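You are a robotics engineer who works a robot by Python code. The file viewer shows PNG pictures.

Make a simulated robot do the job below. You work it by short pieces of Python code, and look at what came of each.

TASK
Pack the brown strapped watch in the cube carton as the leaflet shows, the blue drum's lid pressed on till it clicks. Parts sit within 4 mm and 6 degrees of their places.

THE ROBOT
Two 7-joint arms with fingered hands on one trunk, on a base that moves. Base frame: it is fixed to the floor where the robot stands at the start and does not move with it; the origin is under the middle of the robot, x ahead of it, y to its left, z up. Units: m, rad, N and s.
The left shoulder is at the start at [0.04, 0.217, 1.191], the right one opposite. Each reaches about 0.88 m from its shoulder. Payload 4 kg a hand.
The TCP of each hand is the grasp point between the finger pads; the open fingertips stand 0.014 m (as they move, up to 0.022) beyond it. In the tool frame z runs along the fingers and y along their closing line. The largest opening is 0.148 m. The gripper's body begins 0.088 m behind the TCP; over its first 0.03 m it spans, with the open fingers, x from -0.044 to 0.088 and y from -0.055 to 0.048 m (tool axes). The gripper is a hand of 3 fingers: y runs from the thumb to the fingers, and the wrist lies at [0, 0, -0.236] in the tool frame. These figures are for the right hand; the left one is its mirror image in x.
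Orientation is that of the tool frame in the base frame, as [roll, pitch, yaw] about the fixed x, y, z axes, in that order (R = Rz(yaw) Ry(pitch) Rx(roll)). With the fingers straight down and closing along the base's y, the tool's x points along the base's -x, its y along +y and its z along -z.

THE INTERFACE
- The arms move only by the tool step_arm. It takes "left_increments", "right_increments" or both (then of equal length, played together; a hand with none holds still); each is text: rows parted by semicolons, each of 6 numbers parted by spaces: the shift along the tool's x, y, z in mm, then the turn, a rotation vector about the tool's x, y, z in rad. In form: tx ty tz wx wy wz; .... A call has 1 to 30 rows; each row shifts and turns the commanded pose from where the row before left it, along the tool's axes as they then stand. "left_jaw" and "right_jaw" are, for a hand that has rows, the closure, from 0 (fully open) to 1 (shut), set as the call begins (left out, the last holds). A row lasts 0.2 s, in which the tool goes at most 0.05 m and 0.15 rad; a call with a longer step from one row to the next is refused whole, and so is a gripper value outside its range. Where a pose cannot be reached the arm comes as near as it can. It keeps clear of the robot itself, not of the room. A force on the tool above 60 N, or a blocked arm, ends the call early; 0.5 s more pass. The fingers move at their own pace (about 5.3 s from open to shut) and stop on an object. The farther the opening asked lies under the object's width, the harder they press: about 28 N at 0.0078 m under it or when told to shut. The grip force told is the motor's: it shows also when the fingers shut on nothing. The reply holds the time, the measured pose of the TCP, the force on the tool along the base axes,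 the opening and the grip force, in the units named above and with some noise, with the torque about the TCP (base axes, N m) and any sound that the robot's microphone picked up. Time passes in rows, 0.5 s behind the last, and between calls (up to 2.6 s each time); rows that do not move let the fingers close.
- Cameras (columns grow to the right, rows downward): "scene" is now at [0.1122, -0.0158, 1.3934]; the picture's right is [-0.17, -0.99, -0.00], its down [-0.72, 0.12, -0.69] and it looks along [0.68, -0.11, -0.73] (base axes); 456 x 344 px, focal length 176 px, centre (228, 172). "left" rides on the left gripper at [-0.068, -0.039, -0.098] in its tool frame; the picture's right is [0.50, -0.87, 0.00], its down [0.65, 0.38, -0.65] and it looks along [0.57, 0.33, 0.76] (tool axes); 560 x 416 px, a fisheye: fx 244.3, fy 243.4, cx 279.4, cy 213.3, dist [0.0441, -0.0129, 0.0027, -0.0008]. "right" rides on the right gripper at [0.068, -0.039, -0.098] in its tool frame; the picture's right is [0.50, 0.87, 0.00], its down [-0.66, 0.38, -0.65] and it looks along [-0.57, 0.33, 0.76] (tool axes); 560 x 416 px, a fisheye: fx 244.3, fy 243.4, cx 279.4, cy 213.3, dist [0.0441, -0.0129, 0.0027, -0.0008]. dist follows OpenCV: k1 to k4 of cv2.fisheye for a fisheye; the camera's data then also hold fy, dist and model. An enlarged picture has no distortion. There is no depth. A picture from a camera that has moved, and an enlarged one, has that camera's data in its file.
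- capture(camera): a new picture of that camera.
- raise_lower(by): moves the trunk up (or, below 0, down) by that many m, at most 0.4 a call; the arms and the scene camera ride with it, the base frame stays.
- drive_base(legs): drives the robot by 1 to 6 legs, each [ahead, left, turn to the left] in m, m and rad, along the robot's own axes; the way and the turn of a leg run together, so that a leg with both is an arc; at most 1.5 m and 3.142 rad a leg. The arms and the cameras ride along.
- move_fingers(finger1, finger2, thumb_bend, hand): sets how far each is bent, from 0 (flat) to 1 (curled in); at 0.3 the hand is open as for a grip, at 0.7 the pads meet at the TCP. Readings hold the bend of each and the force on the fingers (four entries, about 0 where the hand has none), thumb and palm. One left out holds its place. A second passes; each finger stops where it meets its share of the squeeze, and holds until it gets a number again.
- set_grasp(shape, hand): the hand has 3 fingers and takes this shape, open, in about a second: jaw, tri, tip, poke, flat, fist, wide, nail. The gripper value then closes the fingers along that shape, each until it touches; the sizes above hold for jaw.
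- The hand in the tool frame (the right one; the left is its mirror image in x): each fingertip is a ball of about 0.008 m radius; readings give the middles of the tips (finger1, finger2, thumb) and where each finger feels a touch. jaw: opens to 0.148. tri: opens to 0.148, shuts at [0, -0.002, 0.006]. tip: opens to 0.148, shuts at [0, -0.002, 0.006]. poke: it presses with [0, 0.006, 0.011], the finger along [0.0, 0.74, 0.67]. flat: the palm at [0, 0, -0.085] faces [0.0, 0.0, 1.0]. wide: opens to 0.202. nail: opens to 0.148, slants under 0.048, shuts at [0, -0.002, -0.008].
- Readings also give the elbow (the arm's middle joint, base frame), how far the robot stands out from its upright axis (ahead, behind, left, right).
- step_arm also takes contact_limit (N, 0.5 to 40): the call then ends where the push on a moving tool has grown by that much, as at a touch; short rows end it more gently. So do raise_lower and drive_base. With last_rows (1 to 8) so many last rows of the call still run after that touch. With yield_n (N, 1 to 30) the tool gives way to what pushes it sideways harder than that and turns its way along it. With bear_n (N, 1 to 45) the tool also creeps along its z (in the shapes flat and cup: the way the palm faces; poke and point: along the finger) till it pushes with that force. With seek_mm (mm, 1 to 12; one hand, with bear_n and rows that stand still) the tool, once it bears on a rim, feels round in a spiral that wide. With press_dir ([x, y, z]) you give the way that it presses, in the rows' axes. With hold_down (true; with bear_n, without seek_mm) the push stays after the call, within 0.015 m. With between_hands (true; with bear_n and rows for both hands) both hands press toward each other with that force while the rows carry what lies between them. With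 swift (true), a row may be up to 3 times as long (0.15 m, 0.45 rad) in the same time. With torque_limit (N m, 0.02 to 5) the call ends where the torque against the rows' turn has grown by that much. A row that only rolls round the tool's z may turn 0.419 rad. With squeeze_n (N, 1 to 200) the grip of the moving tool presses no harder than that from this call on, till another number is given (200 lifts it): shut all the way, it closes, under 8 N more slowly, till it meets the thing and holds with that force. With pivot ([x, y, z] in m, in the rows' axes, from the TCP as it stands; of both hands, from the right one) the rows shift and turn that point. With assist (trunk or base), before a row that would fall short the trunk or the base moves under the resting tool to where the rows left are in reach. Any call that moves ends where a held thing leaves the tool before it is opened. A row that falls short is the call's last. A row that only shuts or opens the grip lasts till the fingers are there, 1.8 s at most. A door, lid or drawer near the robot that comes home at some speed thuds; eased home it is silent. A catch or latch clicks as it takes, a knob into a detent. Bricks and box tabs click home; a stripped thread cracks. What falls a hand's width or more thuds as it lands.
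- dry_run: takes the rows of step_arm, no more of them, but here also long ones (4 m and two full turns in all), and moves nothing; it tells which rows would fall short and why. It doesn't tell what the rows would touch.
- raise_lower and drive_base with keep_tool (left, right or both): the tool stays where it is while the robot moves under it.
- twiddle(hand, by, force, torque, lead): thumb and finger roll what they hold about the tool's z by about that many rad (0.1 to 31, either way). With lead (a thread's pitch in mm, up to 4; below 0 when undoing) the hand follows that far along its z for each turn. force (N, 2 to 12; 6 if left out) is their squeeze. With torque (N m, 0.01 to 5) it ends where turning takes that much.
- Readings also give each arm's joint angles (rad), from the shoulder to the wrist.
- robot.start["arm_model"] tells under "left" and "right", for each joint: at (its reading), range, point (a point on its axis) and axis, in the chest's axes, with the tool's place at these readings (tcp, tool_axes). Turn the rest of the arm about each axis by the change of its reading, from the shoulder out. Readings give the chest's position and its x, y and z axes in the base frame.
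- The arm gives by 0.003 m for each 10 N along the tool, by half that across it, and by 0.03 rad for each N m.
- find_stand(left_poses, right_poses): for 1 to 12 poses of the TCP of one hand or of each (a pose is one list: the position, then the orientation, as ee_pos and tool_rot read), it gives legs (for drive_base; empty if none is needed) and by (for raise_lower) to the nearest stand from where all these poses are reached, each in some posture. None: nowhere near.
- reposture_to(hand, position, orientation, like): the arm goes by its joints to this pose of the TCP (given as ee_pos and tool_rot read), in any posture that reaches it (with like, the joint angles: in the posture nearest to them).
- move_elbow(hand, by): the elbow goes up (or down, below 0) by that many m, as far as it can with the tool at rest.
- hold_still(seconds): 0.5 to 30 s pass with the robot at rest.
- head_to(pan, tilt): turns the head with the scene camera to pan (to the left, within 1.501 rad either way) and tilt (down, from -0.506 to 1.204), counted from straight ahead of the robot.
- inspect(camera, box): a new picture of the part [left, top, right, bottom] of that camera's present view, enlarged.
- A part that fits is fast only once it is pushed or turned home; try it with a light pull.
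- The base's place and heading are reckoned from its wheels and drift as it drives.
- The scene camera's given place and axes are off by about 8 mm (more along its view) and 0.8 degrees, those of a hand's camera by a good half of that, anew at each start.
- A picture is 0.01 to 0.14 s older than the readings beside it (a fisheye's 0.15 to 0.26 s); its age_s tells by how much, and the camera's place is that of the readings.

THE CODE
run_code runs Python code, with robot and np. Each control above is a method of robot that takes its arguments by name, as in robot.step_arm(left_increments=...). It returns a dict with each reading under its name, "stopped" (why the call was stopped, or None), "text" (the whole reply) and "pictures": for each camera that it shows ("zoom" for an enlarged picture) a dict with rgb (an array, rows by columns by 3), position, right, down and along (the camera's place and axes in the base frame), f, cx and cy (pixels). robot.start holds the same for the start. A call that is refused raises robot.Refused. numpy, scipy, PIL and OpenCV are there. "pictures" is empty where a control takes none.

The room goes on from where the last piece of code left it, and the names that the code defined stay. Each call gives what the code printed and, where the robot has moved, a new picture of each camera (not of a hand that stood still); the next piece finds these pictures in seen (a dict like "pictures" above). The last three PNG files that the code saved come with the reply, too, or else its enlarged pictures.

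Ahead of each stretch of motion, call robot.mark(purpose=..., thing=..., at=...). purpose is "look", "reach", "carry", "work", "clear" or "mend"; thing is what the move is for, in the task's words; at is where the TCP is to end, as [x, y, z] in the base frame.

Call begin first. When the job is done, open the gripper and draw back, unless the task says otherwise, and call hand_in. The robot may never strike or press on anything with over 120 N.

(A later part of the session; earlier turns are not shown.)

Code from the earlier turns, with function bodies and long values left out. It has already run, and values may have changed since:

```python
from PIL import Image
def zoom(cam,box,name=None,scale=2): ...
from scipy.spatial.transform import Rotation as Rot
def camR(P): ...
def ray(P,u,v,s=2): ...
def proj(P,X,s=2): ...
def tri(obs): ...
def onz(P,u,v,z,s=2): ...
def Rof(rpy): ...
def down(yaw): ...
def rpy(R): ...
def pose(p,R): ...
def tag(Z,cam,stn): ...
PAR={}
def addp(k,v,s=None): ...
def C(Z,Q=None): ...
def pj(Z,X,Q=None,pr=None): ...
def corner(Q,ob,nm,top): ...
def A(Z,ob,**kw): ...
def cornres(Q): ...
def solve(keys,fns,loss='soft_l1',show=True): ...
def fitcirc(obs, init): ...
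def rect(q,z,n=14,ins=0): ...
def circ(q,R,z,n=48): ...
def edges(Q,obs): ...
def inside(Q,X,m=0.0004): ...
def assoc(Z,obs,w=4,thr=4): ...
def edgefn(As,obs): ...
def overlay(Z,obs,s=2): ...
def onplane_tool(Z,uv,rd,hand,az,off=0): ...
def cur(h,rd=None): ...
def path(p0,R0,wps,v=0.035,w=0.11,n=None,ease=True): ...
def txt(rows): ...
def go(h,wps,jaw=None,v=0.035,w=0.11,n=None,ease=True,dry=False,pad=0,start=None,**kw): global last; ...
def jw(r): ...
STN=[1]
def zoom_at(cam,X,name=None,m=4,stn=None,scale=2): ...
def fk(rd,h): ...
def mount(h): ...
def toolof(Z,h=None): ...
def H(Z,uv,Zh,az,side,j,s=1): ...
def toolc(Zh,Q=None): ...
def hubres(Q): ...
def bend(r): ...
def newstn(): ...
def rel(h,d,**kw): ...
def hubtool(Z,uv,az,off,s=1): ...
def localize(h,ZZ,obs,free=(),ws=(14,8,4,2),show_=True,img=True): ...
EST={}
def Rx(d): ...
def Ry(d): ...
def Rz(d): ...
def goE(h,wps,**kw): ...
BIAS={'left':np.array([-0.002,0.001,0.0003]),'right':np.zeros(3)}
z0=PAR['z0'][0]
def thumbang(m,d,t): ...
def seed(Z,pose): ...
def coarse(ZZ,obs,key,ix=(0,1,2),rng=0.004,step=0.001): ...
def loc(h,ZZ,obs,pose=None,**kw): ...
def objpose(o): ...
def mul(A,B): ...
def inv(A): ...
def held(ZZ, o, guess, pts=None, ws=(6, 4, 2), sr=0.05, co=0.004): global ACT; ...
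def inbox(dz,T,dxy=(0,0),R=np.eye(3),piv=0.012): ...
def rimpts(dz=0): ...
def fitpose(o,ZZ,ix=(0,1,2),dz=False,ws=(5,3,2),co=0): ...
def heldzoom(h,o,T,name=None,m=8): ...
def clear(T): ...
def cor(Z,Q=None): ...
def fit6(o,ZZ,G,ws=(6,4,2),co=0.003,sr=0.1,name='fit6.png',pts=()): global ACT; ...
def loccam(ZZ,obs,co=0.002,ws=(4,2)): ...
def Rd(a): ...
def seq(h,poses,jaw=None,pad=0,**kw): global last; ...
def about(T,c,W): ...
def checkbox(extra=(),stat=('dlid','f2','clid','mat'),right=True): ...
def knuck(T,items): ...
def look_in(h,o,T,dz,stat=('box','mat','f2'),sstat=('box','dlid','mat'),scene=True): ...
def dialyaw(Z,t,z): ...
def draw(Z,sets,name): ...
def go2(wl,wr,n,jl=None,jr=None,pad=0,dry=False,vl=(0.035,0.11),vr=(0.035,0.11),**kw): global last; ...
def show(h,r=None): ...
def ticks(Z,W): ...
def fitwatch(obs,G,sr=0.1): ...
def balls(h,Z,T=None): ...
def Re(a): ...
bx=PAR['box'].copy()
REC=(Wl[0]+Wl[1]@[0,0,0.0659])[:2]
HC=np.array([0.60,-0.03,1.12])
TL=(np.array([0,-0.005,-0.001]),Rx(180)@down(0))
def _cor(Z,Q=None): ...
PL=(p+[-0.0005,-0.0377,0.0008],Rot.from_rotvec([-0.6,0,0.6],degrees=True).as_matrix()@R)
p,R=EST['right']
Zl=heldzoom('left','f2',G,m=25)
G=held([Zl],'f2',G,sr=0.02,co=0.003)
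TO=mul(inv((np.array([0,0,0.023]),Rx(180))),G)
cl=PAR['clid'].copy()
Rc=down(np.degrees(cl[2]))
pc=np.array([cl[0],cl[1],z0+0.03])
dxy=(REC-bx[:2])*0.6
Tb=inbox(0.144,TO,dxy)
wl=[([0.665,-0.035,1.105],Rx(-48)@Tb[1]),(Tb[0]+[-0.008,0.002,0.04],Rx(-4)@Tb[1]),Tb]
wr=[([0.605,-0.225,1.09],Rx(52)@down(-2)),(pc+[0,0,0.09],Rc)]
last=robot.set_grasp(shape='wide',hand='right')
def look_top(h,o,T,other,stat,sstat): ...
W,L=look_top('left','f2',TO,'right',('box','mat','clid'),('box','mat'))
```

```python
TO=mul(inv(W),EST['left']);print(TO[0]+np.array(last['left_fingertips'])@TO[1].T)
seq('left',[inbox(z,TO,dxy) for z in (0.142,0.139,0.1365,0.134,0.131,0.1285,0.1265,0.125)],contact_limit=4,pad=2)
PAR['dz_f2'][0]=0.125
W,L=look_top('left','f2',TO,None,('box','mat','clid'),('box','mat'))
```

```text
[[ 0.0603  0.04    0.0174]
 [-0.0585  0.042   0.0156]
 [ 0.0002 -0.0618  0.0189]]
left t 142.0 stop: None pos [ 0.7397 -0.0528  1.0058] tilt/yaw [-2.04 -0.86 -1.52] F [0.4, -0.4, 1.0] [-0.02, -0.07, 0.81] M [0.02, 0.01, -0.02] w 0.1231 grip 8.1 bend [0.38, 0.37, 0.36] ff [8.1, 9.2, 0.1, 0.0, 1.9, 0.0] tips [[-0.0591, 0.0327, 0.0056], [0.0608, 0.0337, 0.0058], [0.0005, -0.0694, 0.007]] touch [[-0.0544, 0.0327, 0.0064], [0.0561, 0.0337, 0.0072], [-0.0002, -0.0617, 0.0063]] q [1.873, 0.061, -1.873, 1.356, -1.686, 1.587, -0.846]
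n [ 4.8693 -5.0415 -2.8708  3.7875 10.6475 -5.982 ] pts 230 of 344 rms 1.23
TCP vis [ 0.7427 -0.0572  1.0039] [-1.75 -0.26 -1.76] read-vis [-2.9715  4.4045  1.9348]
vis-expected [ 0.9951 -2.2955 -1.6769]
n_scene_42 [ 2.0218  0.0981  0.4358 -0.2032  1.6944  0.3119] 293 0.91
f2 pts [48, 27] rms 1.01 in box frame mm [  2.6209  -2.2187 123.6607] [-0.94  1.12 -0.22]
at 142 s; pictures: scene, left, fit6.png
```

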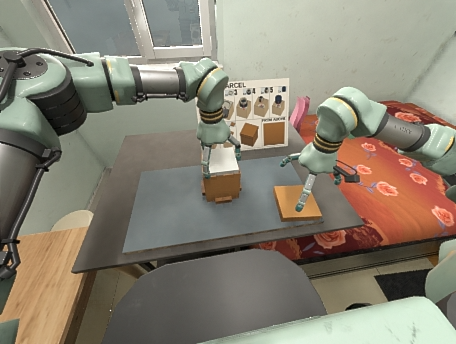

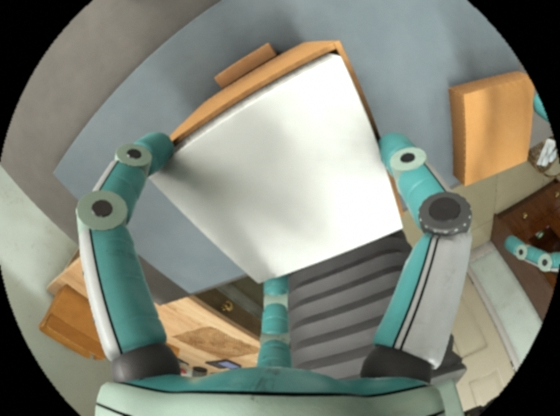

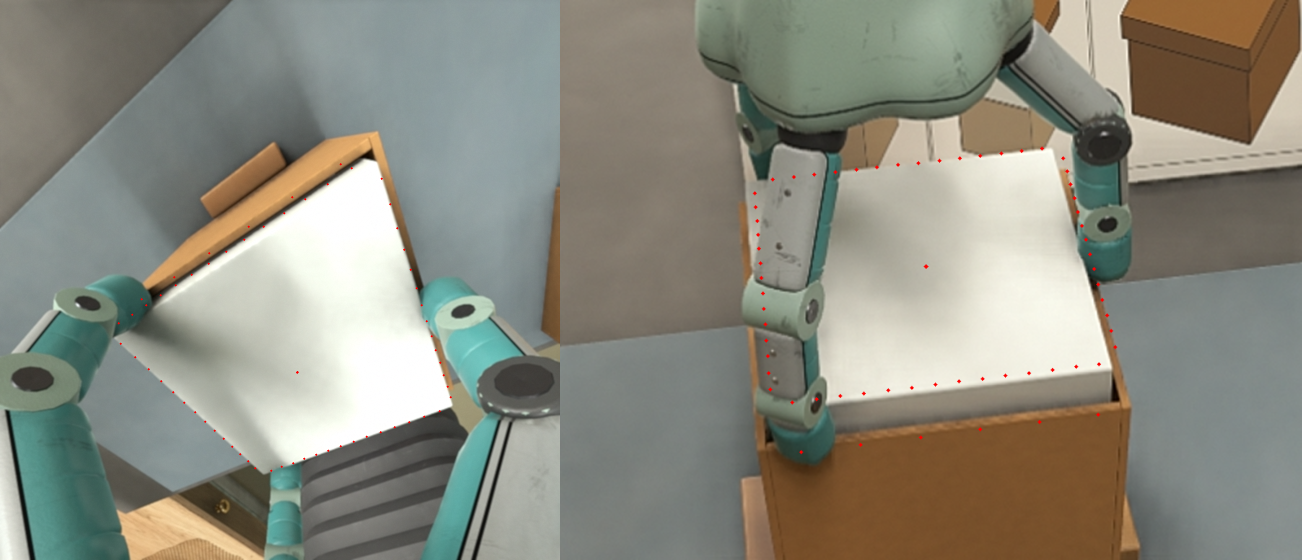

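```python
EST['left']=inbox(0.125,TO,dxy);p,R=EST['left'];BIAS['left']=np.array([-0.002,0.002,0])
robot.mark(purpose='clear',thing='upper foam insert',at=[float(p[0]),float(p[1]),float(p[2]+0.04)])
seq('left',[(p+[0,-0.0005,0.0003],R),(p+[0,-0.001,0.0005],R),(p+[0,-0.0013,0.0006],R),(p+[0,-0.0014,0.0007],R),(p+[0,-0.0015,0.0008],R),(p+[0,-0.0015,0.001],R)]+[(p+[0,-0.0015,d],R) for d in (0.004,0.012,0.023,0.033,0.038)],jaw=0.0,pad=3)
PAR['dz_f2'][0]=0.1086
newstn();Zl=[zoom_at('left',np.vstack([rimpts(),rimpts(-0.135)]),'a.png'),zoom_at('left',edges(PAR,['clid'])[0]),tag(zoom('left',[50,10,300,220]),'left',STN[0])]
loc('left',Zl,['box','clid','mat'],img=False)
Zs=zoom_at('scene',rimpts(),'b.png');L=checkbox([Zl[0]],stat=('clid','mat'),right=False)
W=fit6('f2',[Zl[0],Zs],objpose('f2'),co=0.002)
```

```text
left t 145.8 stop: None pos [ 0.739  -0.0543  1.0438] tilt/yaw [-2.04 -0.97 -1.52] F [0.7, -0.9, -0.3] [0.11, 0.18, 0.14] M [0.04, -0.01, -0.01] w 0.148 grip 0.0 bend [0.3, 0.3, 0.3] ff [0.0, 0.1, 0.1, 0.1, 0.1, 0.0] tips [[-0.0713, 0.0407, 0.0058], [0.0709, 0.0413, 0.0068], [0.0003, -0.0822, 0.0064]] touch None q [1.936, 0.054, -1.854, 1.325, -1.649, 1.649, -0.899]
n [ 3.1148 -1.7129 -0.2222 -0.8864  4.0933  0.6302] pts 298 of 314 rms 0.73
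TCP vis [ 0.7411 -0.0563  1.0437] [-2.09 -0.71 -1.45] read-vis [-2.0841  2.0395  0.1256]
vis-expected [-0.5924  0.0695  0.1324]
n_scene_43 [ 0.6126  0.5448  0.1942 -0.2254  0.1926 -0.8505] 212 0.5
box [ 0.7406 -0.0625 -0.0221  0.1178  0.1179  0.1348  0.0029] [0.] pts 244 rms 0.71
f2 pts [54, 44] rms 1.27 in box frame mm [  0.1781  -1.0275 108.7771] [-0.16  0.37 -0.08]
at 146 s; pictures: scene, left, a.png, b.png, fit6.png
```

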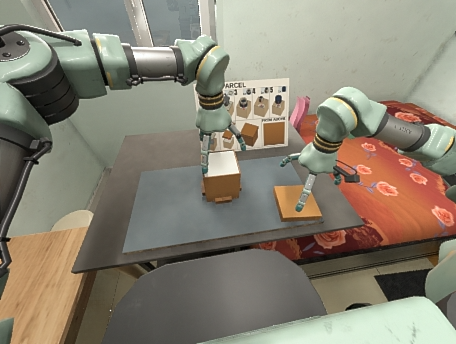

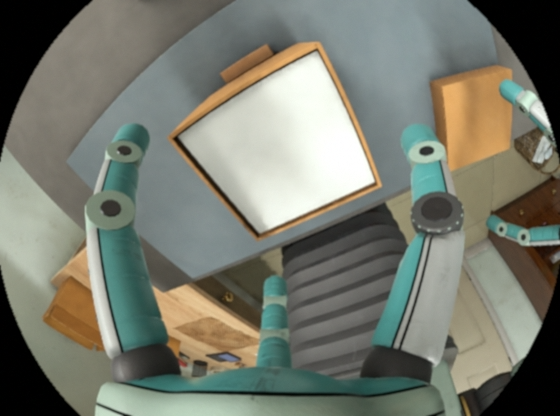

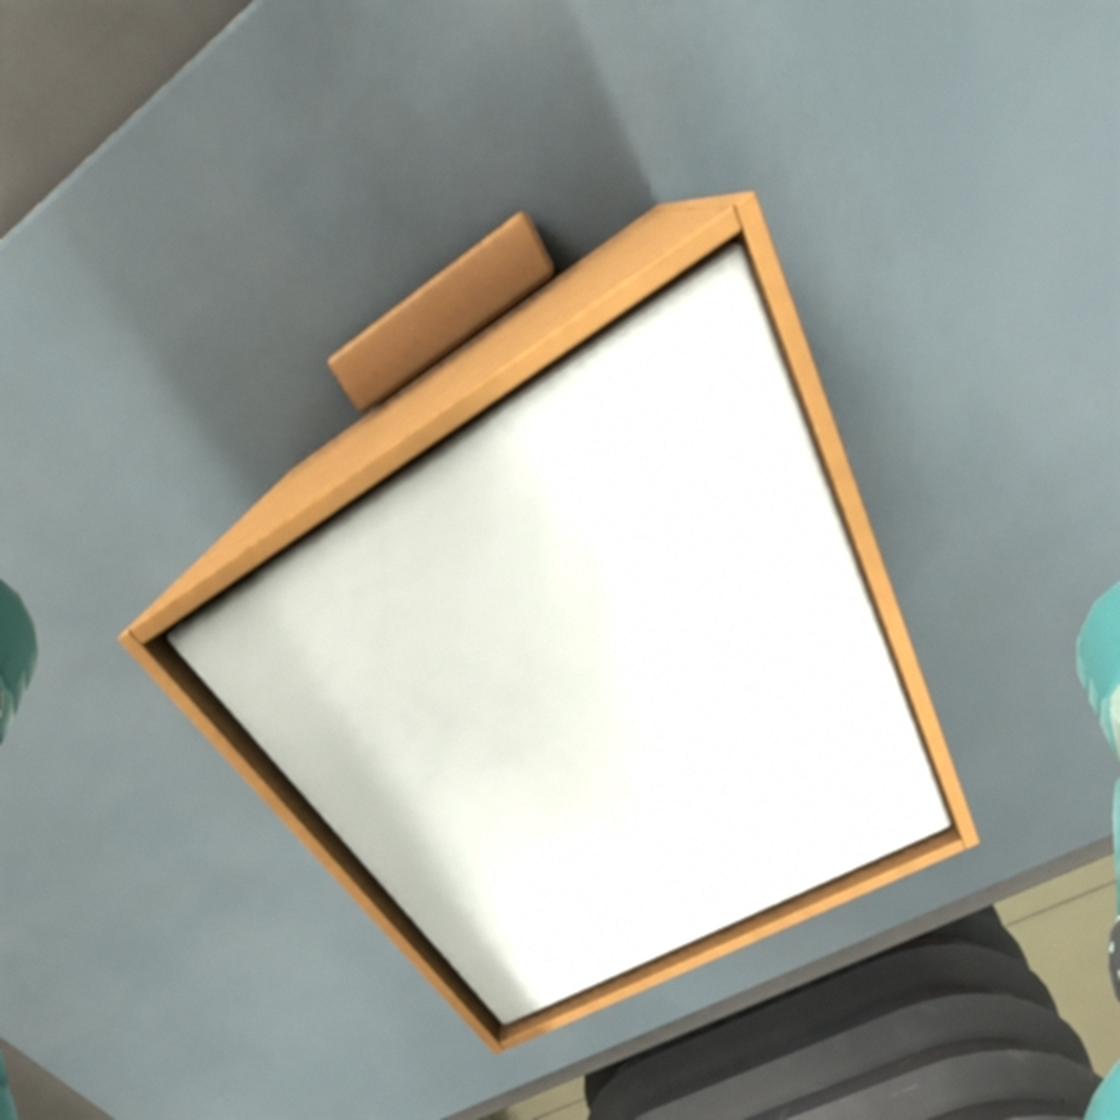

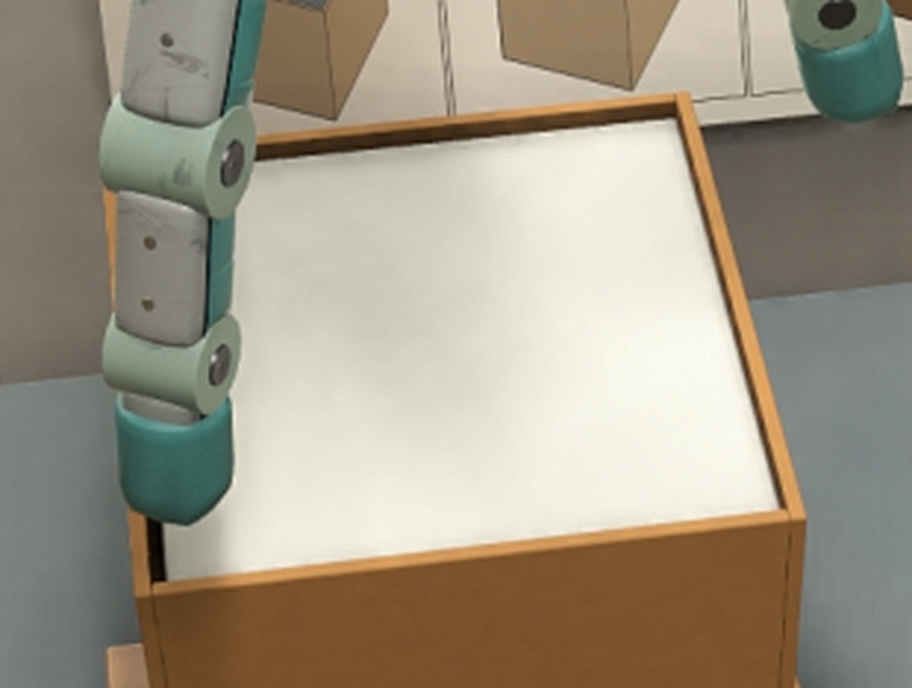

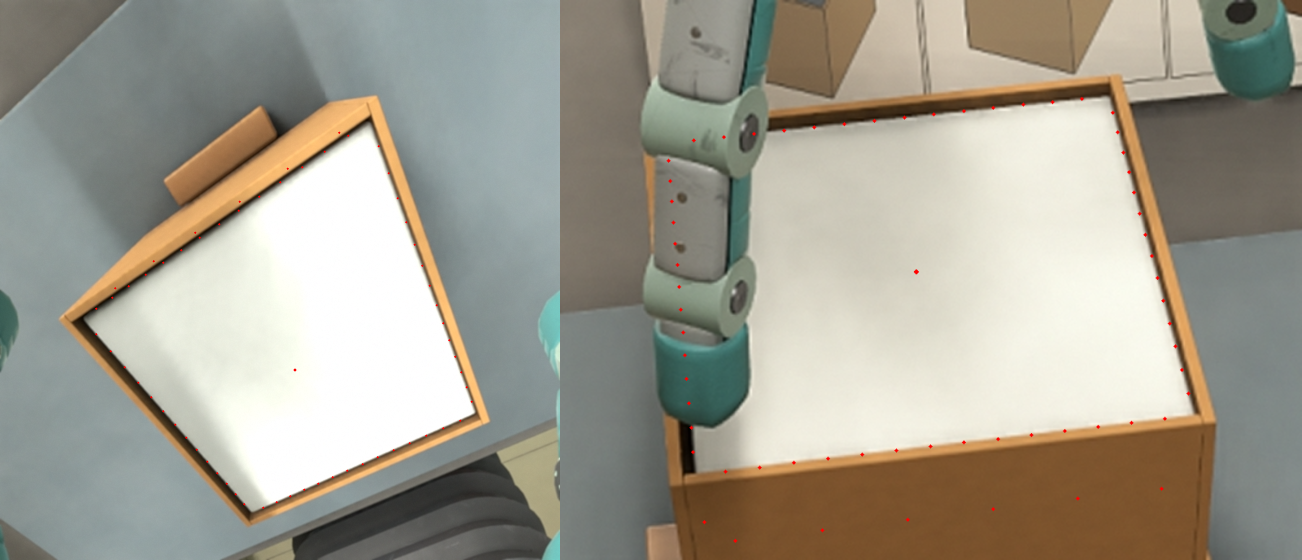

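```python
bx=PAR['box'].copy();PAR['f2'][:2]=W[0][:2]
pcg=np.array([cl[0],cl[1],z0+0.0225])+Rc@np.array([0,0.005,0])
robot.mark(purpose='reach',thing="cube carton's lid",at=[float(a) for a in pcg])
go2([([0.69,0.17,1.09],down(30))],[(pcg+[0,0,0.03],Rc),(pcg,Rc)],12,pad=1)
if last['stopped'] is None:
    last=robot.step_arm(right_increments='0 0 0 0 0 0',right_jaw=0.7,squeeze_n=8);show('right')
newstn();TO=mul(inv(objpose('clid')),EST['right']);Z=heldzoom('right','clid',TO,m=25);TO=held([Z],'clid',TO,sr=0.01);print(TO[0]+np.array(last['right_fingertips'])@TO[1].T)
```

```text
left t 148.9 stop: None pos [0.6868 0.1727 1.0908] tilt/yaw [-0.03  0.   29.89] F [-0.5, -1.3, 0.1]  M [0.01, 0.01, -0.01] w 0.148 grip 0.0 bend [0.3, 0.3, 0.3] ff [0.1, 0.1, 0.0, 0.0, 0.0, 0.0] tips [[-0.0713, 0.0407, 0.0058], [0.0709, 0.0413, 0.0068], [0.0003, -0.0822, 0.0064]] touch None q [2.136, 0.628, -1.934, 1.808, -1.682, 1.763, -0.515]
right t 148.9 stop: None pos [ 0.617  -0.2994  0.8805] tilt/yaw [-0.03 -0.   -7.08] F [0.1, -0.2, 0.3]  M [-0.01, 0.03, 0.0] w 0.1751 grip 0.0 bend [0.19, 0.18, 0.11] ff [0.1, 0.0, 0.0, 0.0, 0.0, 0.0] tips [[0.0838, 0.0487, -0.0031], [-0.0829, 0.0485, -0.0025], [-0.0003, -0.0952, -0.0033]] touch None q [1.1, 1.044, -1.208, 2.131, -2.471, 2.021, 2.051]
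right t 150.4 stop: None pos [ 0.6169 -0.2991  0.8808] tilt/yaw [-0.03 -0.   -7.08] F [0.3, 0.4, 0.4] [0.12, 0.22, 0.08] M [-0.03, 0.03, -0.01] w 0.1424 grip 8.2 bend [0.32, 0.33, 0.31] ff [8.7, 8.7, 0.0, 0.0, 4.1, 0.0] tips [[0.0689, 0.037, 0.0057], [-0.0681, 0.036, 0.006], [-0.0001, -0.0803, 0.0063]] touch [[0.0643, 0.037, -0.0015], [-0.0619, 0.0355, -0.0001], [0.0003, -0.0732, -0.0039]] q [1.101, 1.044, -1.21, 2.131, -2.471, 2.023, 2.051]
held: pts 58 rms 0.68 [0.0018 0.0103 0.0233] [ 0.09 -0.08  0.13]
[[-0.0672  0.0471  0.0176]
 [ 0.0698  0.0464  0.0175]
 [ 0.0021 -0.07    0.0169]]
at 150 s; pictures: scene, right, left, held.png
```

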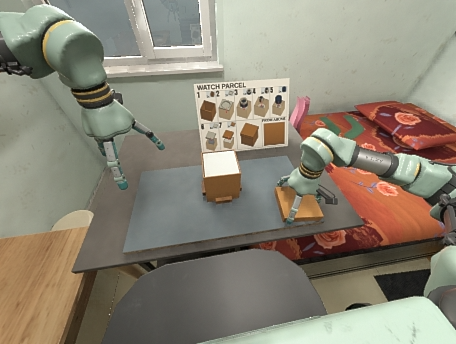

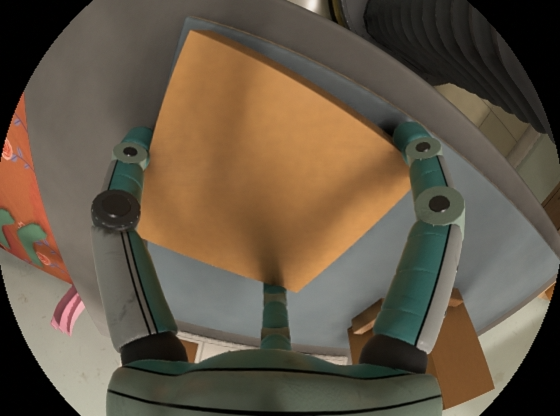

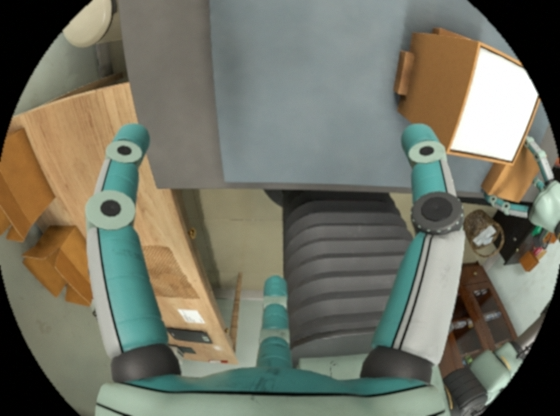

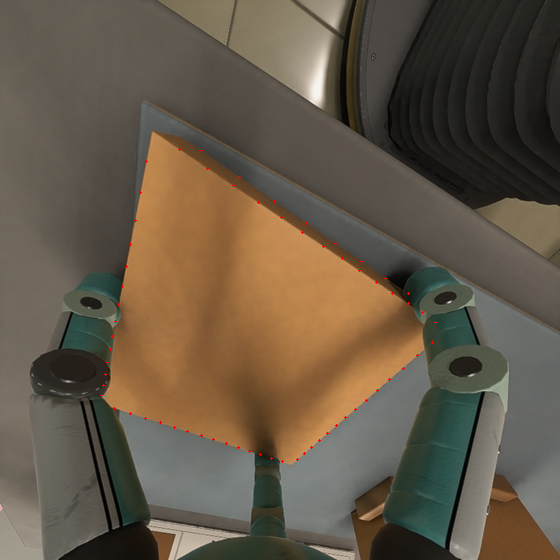

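```python
robot.mark(purpose='carry',thing="cube carton's lid",at=[float(a) for a in inbox(0.108,TO)[0]])
p,R=EST['right'];goE('right',[(p+[0,0,0.035],R)],n=6,pad=1)
newstn();Z=heldzoom('right','clid',TO,m=25);TO=held([Z],'clid',TO,sr=0.03,co=0.002);print(TO[0]+np.array(last['right_fingertips'])@TO[1].T)
```

```text
right t 152.2 stop: None pos [ 0.6165 -0.299   0.9159] tilt/yaw [-0.03 -0.   -7.08] F [-0.3, 0.6, -0.5]  M [0.0, -0.02, -0.01] w 0.1425 grip 8.2 bend [0.32, 0.33, 0.31] ff [9.4, 9.1, 0.1, 0.0, 4.0, 0.1] tips [[0.0689, 0.037, 0.0057], [-0.0681, 0.036, 0.006], [-0.0001, -0.0803, 0.0063]] touch [[0.0633, 0.0368, -0.0027], [-0.0636, 0.0361, 0.0001], [-0.0004, -0.0725, -0.0035]] q [1.183, 1.051, -1.194, 2.149, -2.433, 2.103, 2.021]
held: pts 59 rms 0.78 [0.0016 0.0103 0.0236] [-0.17  0.08  0.07]
[[-0.0674  0.0472  0.0179]
 [ 0.0696  0.0463  0.0174]
 [ 0.0018 -0.07    0.0176]]
at 152 s; pictures: scene, right, held.png
```

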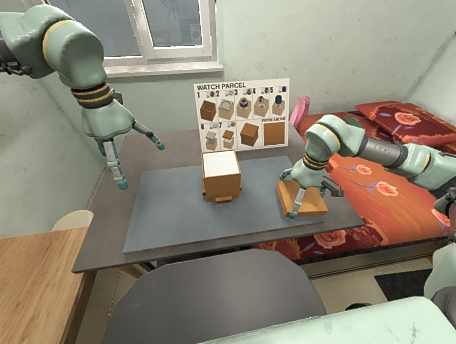

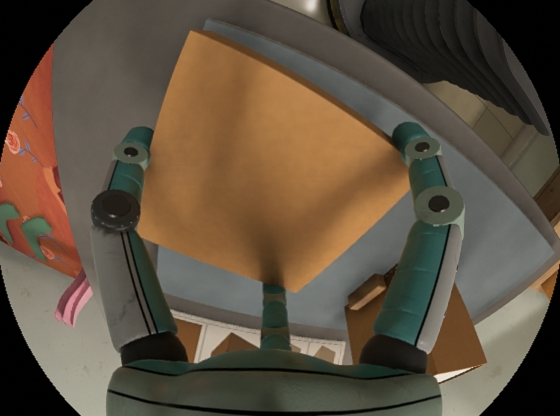

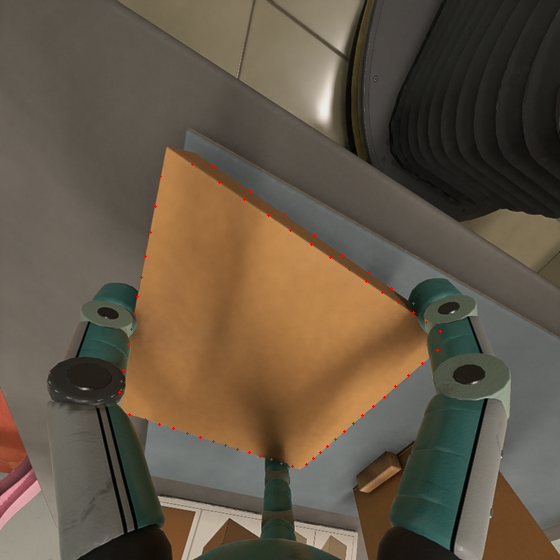

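```python
p,R=EST['right']
wp=[(p+[0.006,0.01,0.09],R),inbox(0.168,TO,(-0.085,-0.165),Rz(-3)),inbox(0.164,TO,(-0.008,-0.016)),inbox(0.142,TO)]
goE('right',wp,v=0.023,pad=4)
PAR['clid'][:3]=bx[:3];PAR['dz_clid'][0]=0.142
newstn();Z=heldzoom('right','clid',TO,'a.png',m=30)
Zs=zoom_at('scene',np.vstack([rimpts(-0.02),rimpts(0.045)]),'b.png',m=6);ZS_=[Zs]+[zoom_at('scene',edges(PAR,[s])[0]) for s in('box','mat')]
Zo=zoom_at('left',np.vstack([rimpts(-0.04),rimpts(0.045)]),'c.png');ZO=[Zo,zoom_at('left',edges(PAR,['box'])[0]),tag(zoom('left',[180,10,420,220]),'left',STN[0])]
```

```text
right t 158.2 stop: None pos [ 0.7418 -0.0508  1.0248] tilt/yaw [-0.26  0.11 -1.07] F [0.0, -0.6, 0.3] [0.09, 0.05, -0.22] M [0.0, -0.02, 0.02] w 0.1408 grip 8.1 bend [0.32, 0.33, 0.31] ff [10.3, 10.3, 0.0, 0.0, 2.4, 0.1] tips [[0.0692, 0.0382, 0.0057], [-0.0681, 0.036, 0.006], [-0.0001, -0.0803, 0.0063]] touch [[0.0634, 0.0383, -0.0019], [-0.0617, 0.0373, 0.0002], [0.0002, -0.0732, -0.0039]] q [1.581, 0.281, -1.347, 1.503, -2.395, 2.26, 1.991]
at 158 s; pictures: scene, right, a.png, b.png, c.png
```

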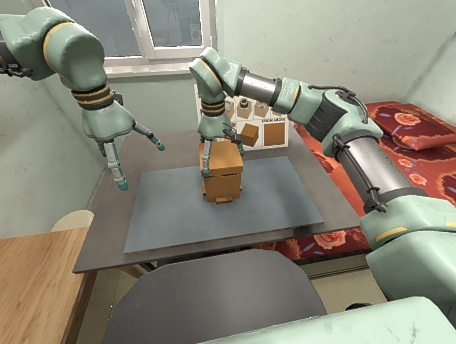

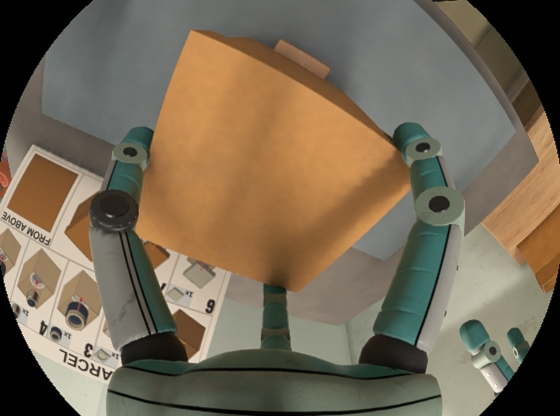

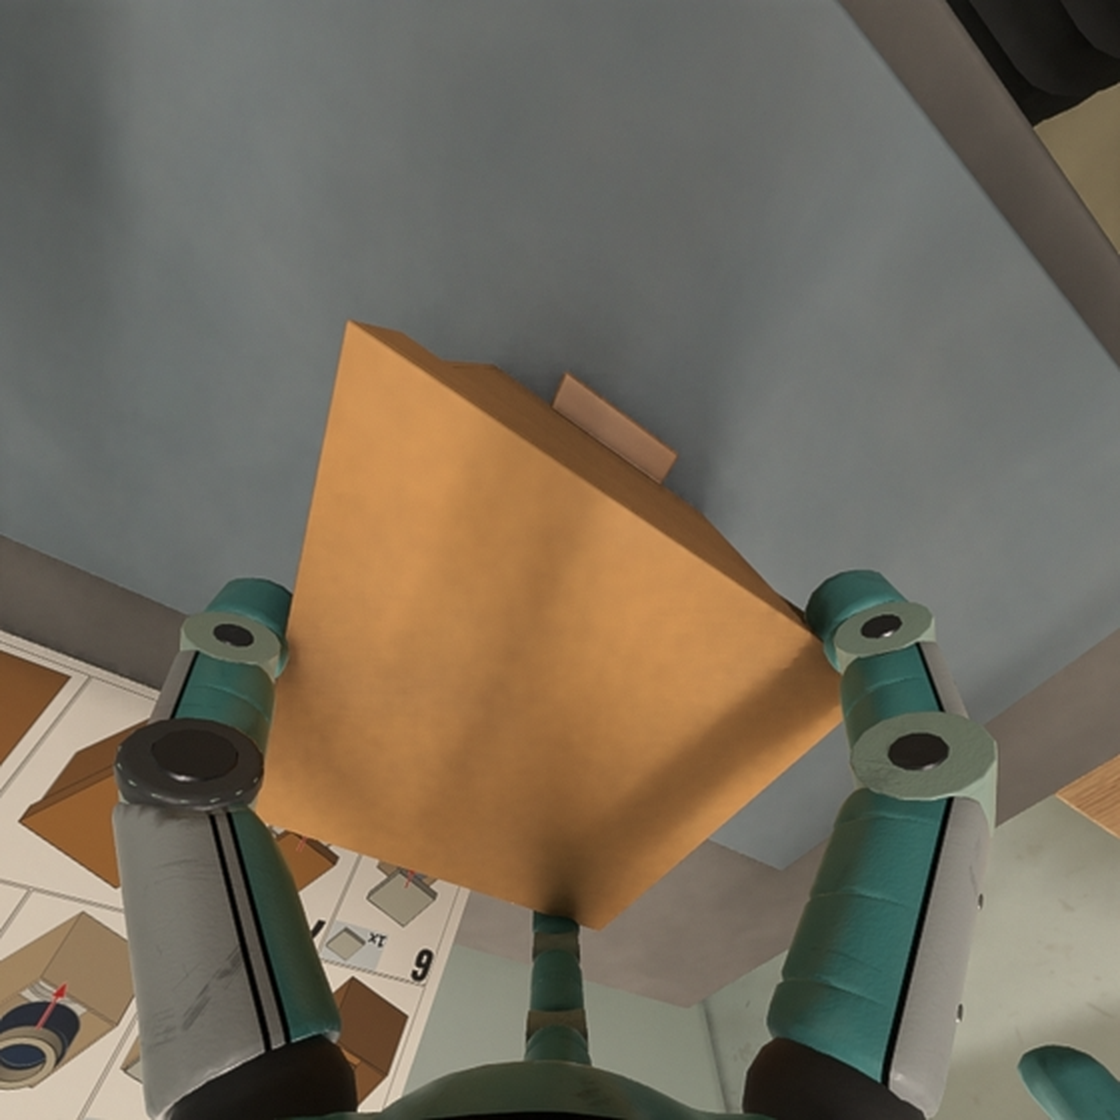

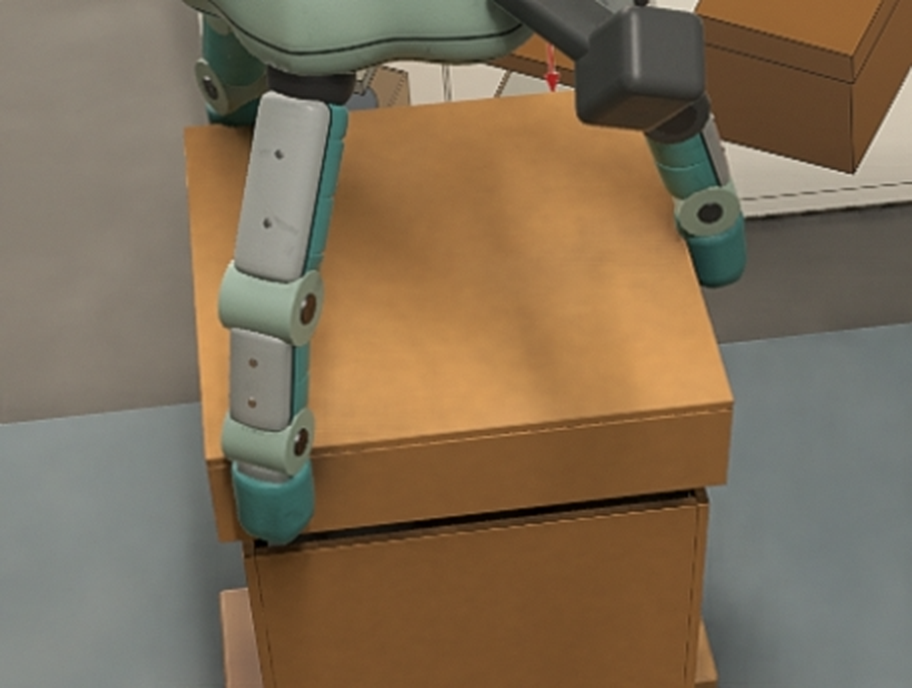

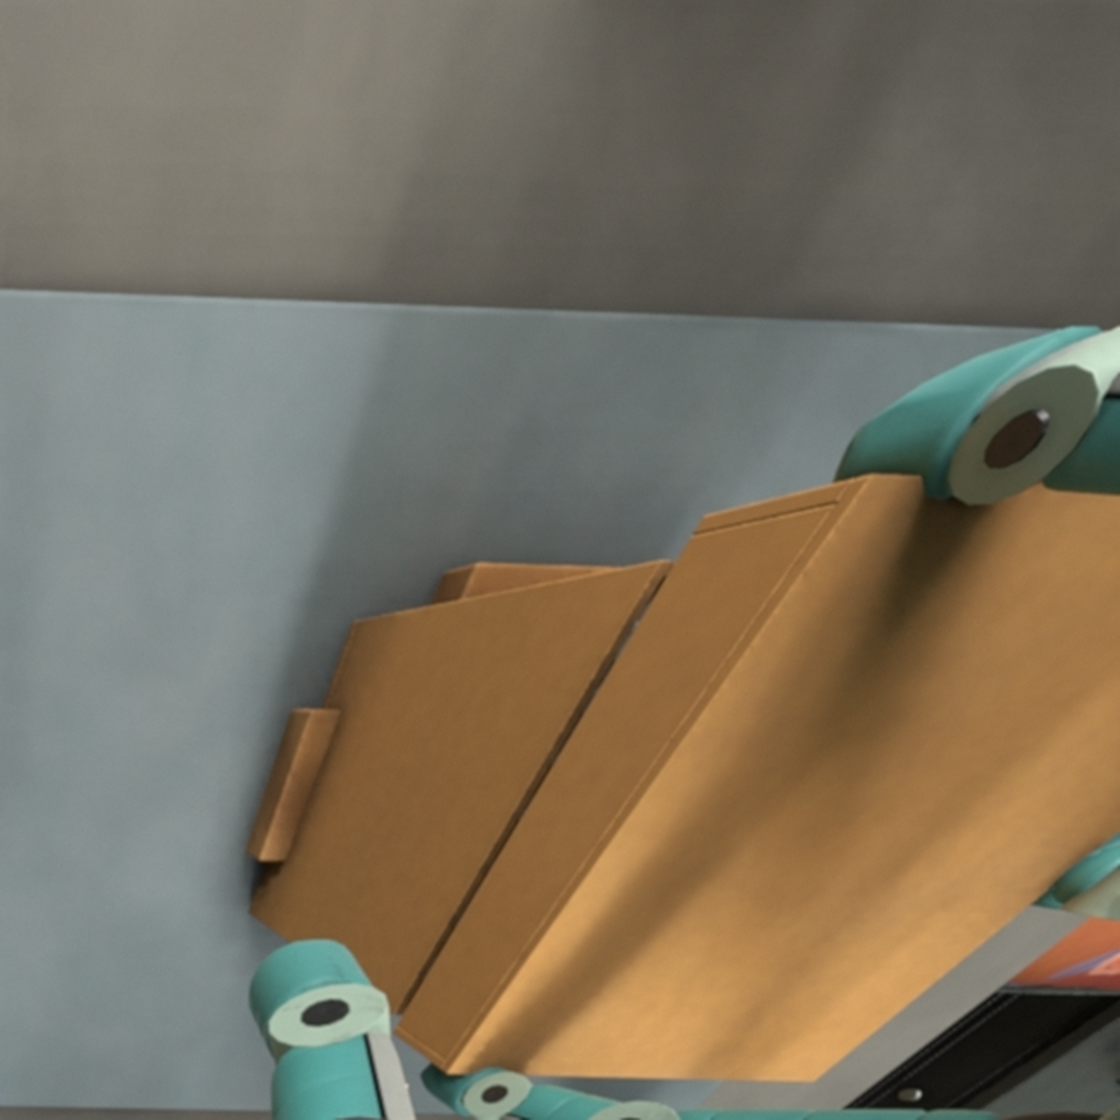

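```python
def loc_pts(ZZ,pts,obs,ws=(3,2)):
    k='n_%s_%s'%(ZZ[0]['cam'],ZZ[0]['stn'])
    cf=lambda Q:np.concatenate([(pj(ZZ[0],corner(Q,'box',n[:2],len(n)==2),Q)[0]-np.array(uv)/2)/0.35 for n,uv in pts.items()])
    solve([k],[cf],show=False)
    for w in ws:
        As=[a for a in (assoc(Z_,obs,w) for Z_ in ZZ) if a];fn=edgefn(As,obs);solve([k],[cf,fn],loss='cauchy',show=False)
    print(k,PAR[k]*1000,(cf(PAR)*0.35).round(1))
loc_pts(ZS_,dict(nl=(245,556),nr=(708,503)),['box','mat'])
loc_pts(ZO,dict(flb=(354,621),nlb=(249,910),fl=(662,560),nl=(397,1014)),['box','mat'],ws=(6,3,2))
pts=[(0,'fl',(184,128)),(0,'nl',(206,460)),(0,'nr',(733,400)),(0,'nlb',(218,541)),(0,'nrb',(726,484)),(1,'flb',(701,515)),(1,'fl',(871,474)),(1,'nlb',(397,1028)),(1,'nl',(451,1074)),(1,'nr',(815,1081))]
G0=mul(EST['right'],inv(TO))
fit6('clid',[Zs],G0,pts=pts[:5],ws=(2,));fit6('clid',[Zo],G0,pts=[(0,a,b) for _,a,b in pts[5:]],ws=(2,))
W=fit6('clid',[Zs,Zo],G0,pts=pts,ws=(2,2))
Image.fromarray(overlay(Zo,['box','mat'])).save('a.png');Image.fromarray(overlay(Zs,['box','mat'])).save('b.png')
```

```text
n_scene_46 [ 0.4405  0.4491  0.0714 -0.5909  0.0052 -0.0592] [-0.9  0.9  0.4  0.2]
n_left_46 [ 2.1858 -0.0109 -1.0785 -2.3241  1.5158 -0.7078] [-0.4 -0.4 -0.4  1.1  1.2 -0.5 -0.9  0.3]
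clid pts [55] rms 0.62 in box frame mm [  0.8376   0.8398 144.8528] [ 0.1   0.01 -0.07]
clid pts [43] rms 0.51 in box frame mm [  0.9866   1.3335 144.3762] [-0.19  0.2  -0.21]
clid pts [55, 41] rms 0.85 in box frame mm [  1.2139   0.7388 144.1762] [-0.37  0.09 -0.11]
at 158 s; pictures: fit6.png, a.png, b.png
```

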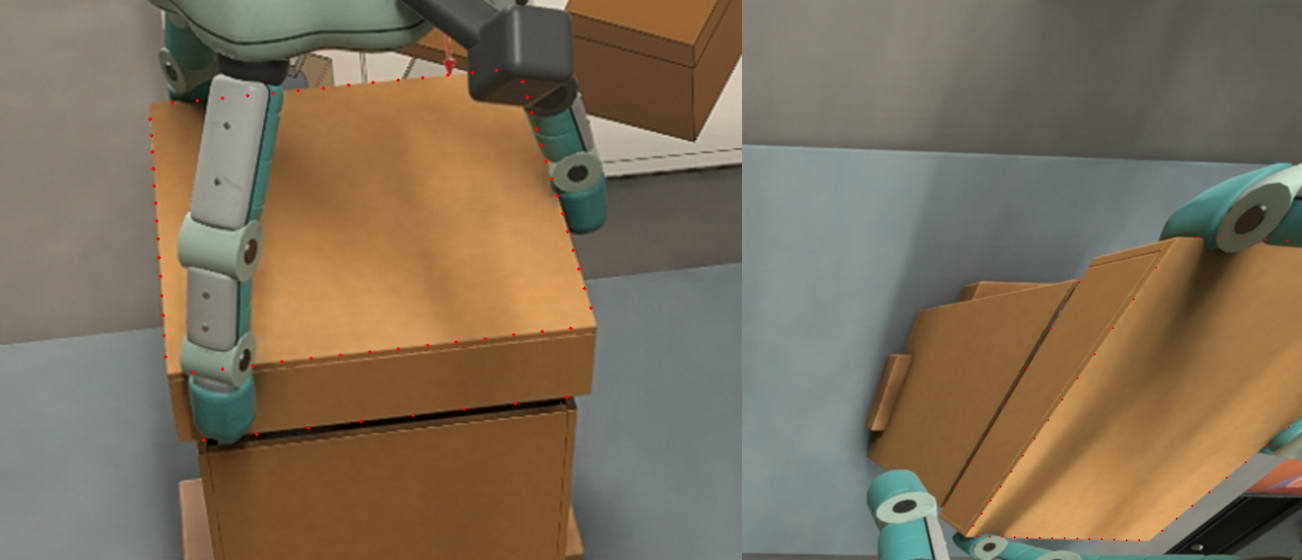

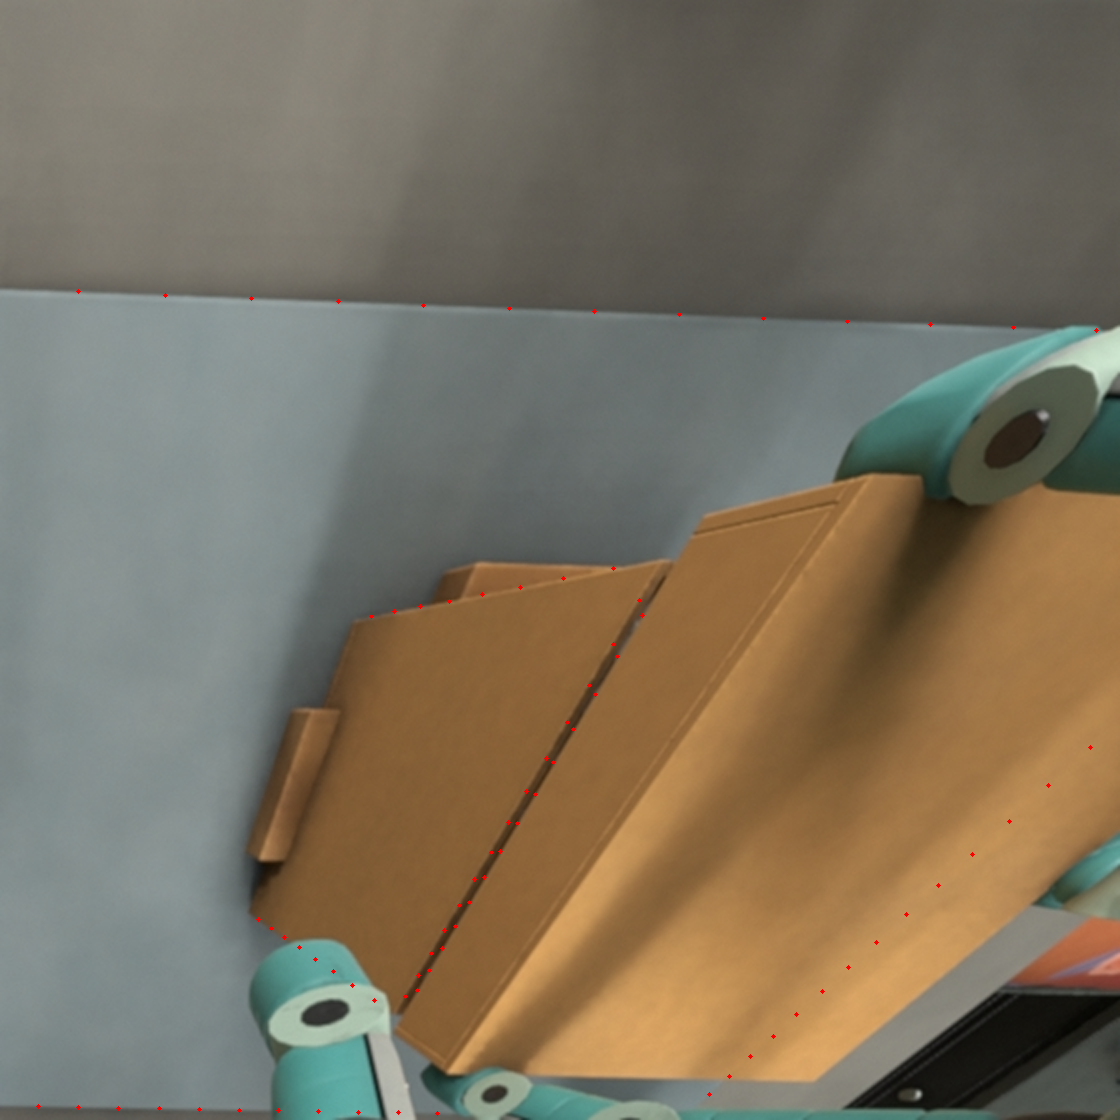

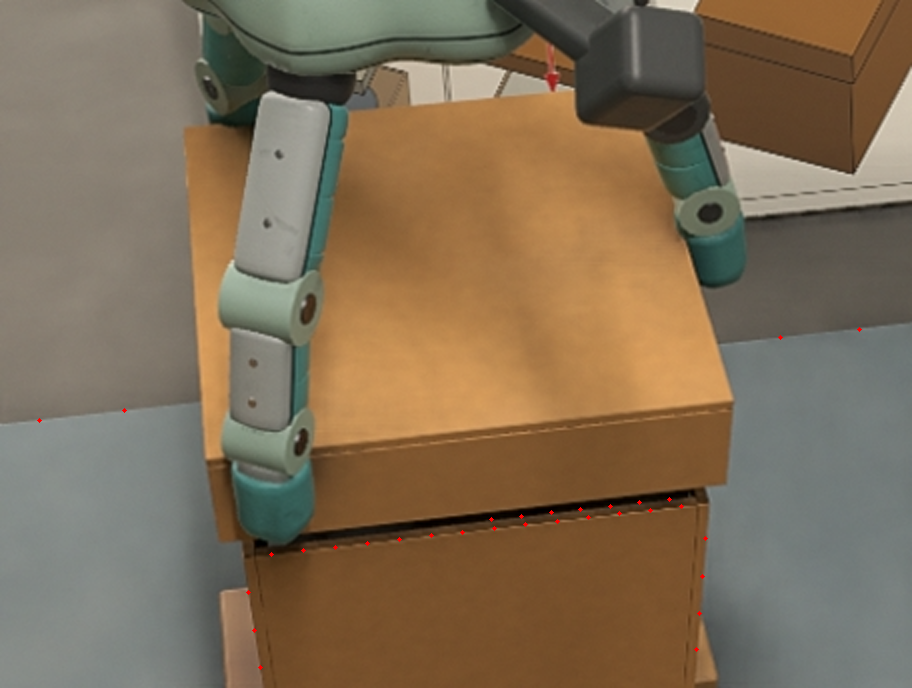

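```python
import inspect as _i
print(W); print(EST['right']); print(bx)
TO=mul(inv(W),EST['right'])
for z in (0.142,0.135,0.108):
    print(inbox(z,TO)[0])
show('right')
```

```text
(array([ 0.7418, -0.0618,  1.0012]), array([[ 0.9997,  0.0241,  0.0016],
       [-0.0241,  0.9997,  0.0063],
       [-0.0015, -0.0064,  1.    ]]))
(array([ 0.7424, -0.0522,  1.0226]), array([[-0.9998,  0.021 , -0.0015],
       [ 0.021 ,  0.9998, -0.0029],
       [ 0.0014, -0.003 , -1.    ]]))
[ 0.7406 -0.0625 -0.0221  0.1178  0.1179  0.1348  0.0029]
[ 0.7411 -0.0531  1.0205]
[ 0.7411 -0.0531  1.0135]
[ 0.7411 -0.0531  0.9865]
right t 158.2 stop: None pos [ 0.7418 -0.0508  1.0248] tilt/yaw [-0.26  0.11 -1.07] F [0.0, -0.6, 0.3] [0.09, 0.05, -0.22] M [0.0, -0.02, 0.02] w 0.1408 grip 8.1 bend [0.32, 0.33, 0.31] ff [10.3, 10.3, 0.0, 0.0, 2.4, 0.1] tips [[0.0692, 0.0382, 0.0057], [-0.0681, 0.036, 0.006], [-0.0001, -0.0803, 0.0063]] touch [[0.0634, 0.0383, -0.0019], [-0.0617, 0.0373, 0.0002], [0.0002, -0.0732, -0.0039]] q [1.581, 0.281, -1.347, 1.503, -2.395, 2.26, 1.991]
at 158 s; pictures: none, as the robot has not moved
```

```python
robot.mark(purpose='carry',thing="cube carton's lid",at=[float(x) for x in inbox(0.108,TO)[0]])
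zs=[0.1415,0.139,0.137,0.135,0.133,0.131,0.128,0.124,0.120,0.116,0.113,0.111,0.1095,0.108]
seq('right',[inbox(z,TO) for z in zs],contact_limit=4,pad=3)
print(last['text'][:600])
print((EST['right'][0]-inbox(0.108,TO)[0])*1000)
```

```text
right t 162.2 stop: None pos [ 0.7383 -0.0526  0.9895] tilt/yaw [ 0.26  0.06 -1.07] F [1.8, 0.5, 0.3] [1.64, 0.07, 0.55] M [-0.02, -0.04, 0.06] w 0.1408 grip 7.7 bend [0.32, 0.33, 0.31] ff [9.5, 11.1, 0.0, 0.0, 2.1, 0.1] tips [[0.07, 0.0381, 0.0056], [-0.0681, 0.036, 0.006], [-0.0001, -0.0803, 0.0063]] touch [[0.0635, 0.0378, -0.0035], [-0.0622, 0.0368, 0.0014], [0.0001, -0.0727, -0.005]] q [1.504, 0.298, -1.347, 1.543, -2.424, 2.206, 2.033]
clock: 162.2
left_ee_pos: [0.688, 0.1731, 1.091]
left_tool_rot: [-3.14, -0.002, -2.62]
left_contact_force: [0.3, 0.0, -0.5]
left_mean force: [0.15, -0.12, 0.14]
left_moment: [0.02, -0.03, 0.01]
left_width: 0.148
left_grip_force: 0.1
left_shape: jaw
left_bend: [0.3, 0.3, 0.3]
left_finger forces: [0.0, 0.0, 0.0, 0.0, 0.0, 0.0]
left_fingertips: [[-0.0713, 0.0407, 0.0058], [0.0709, 0.0413, 0.0068], [0.0003, -0.0822, 0.0064]]
left_joint angles: [2.133, 0.63, -1.932, 1.815, -1.686, 1.758, -0.508]
left_elbow: [0.5272, 0.4075, 1.3472]
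right_ee_pos: [0.7383, -0.0526, 0.9895]
right_tool_rot: [3.137, -0.
[0. 0. 0.]
at 162 s; pictures: scene, right
```

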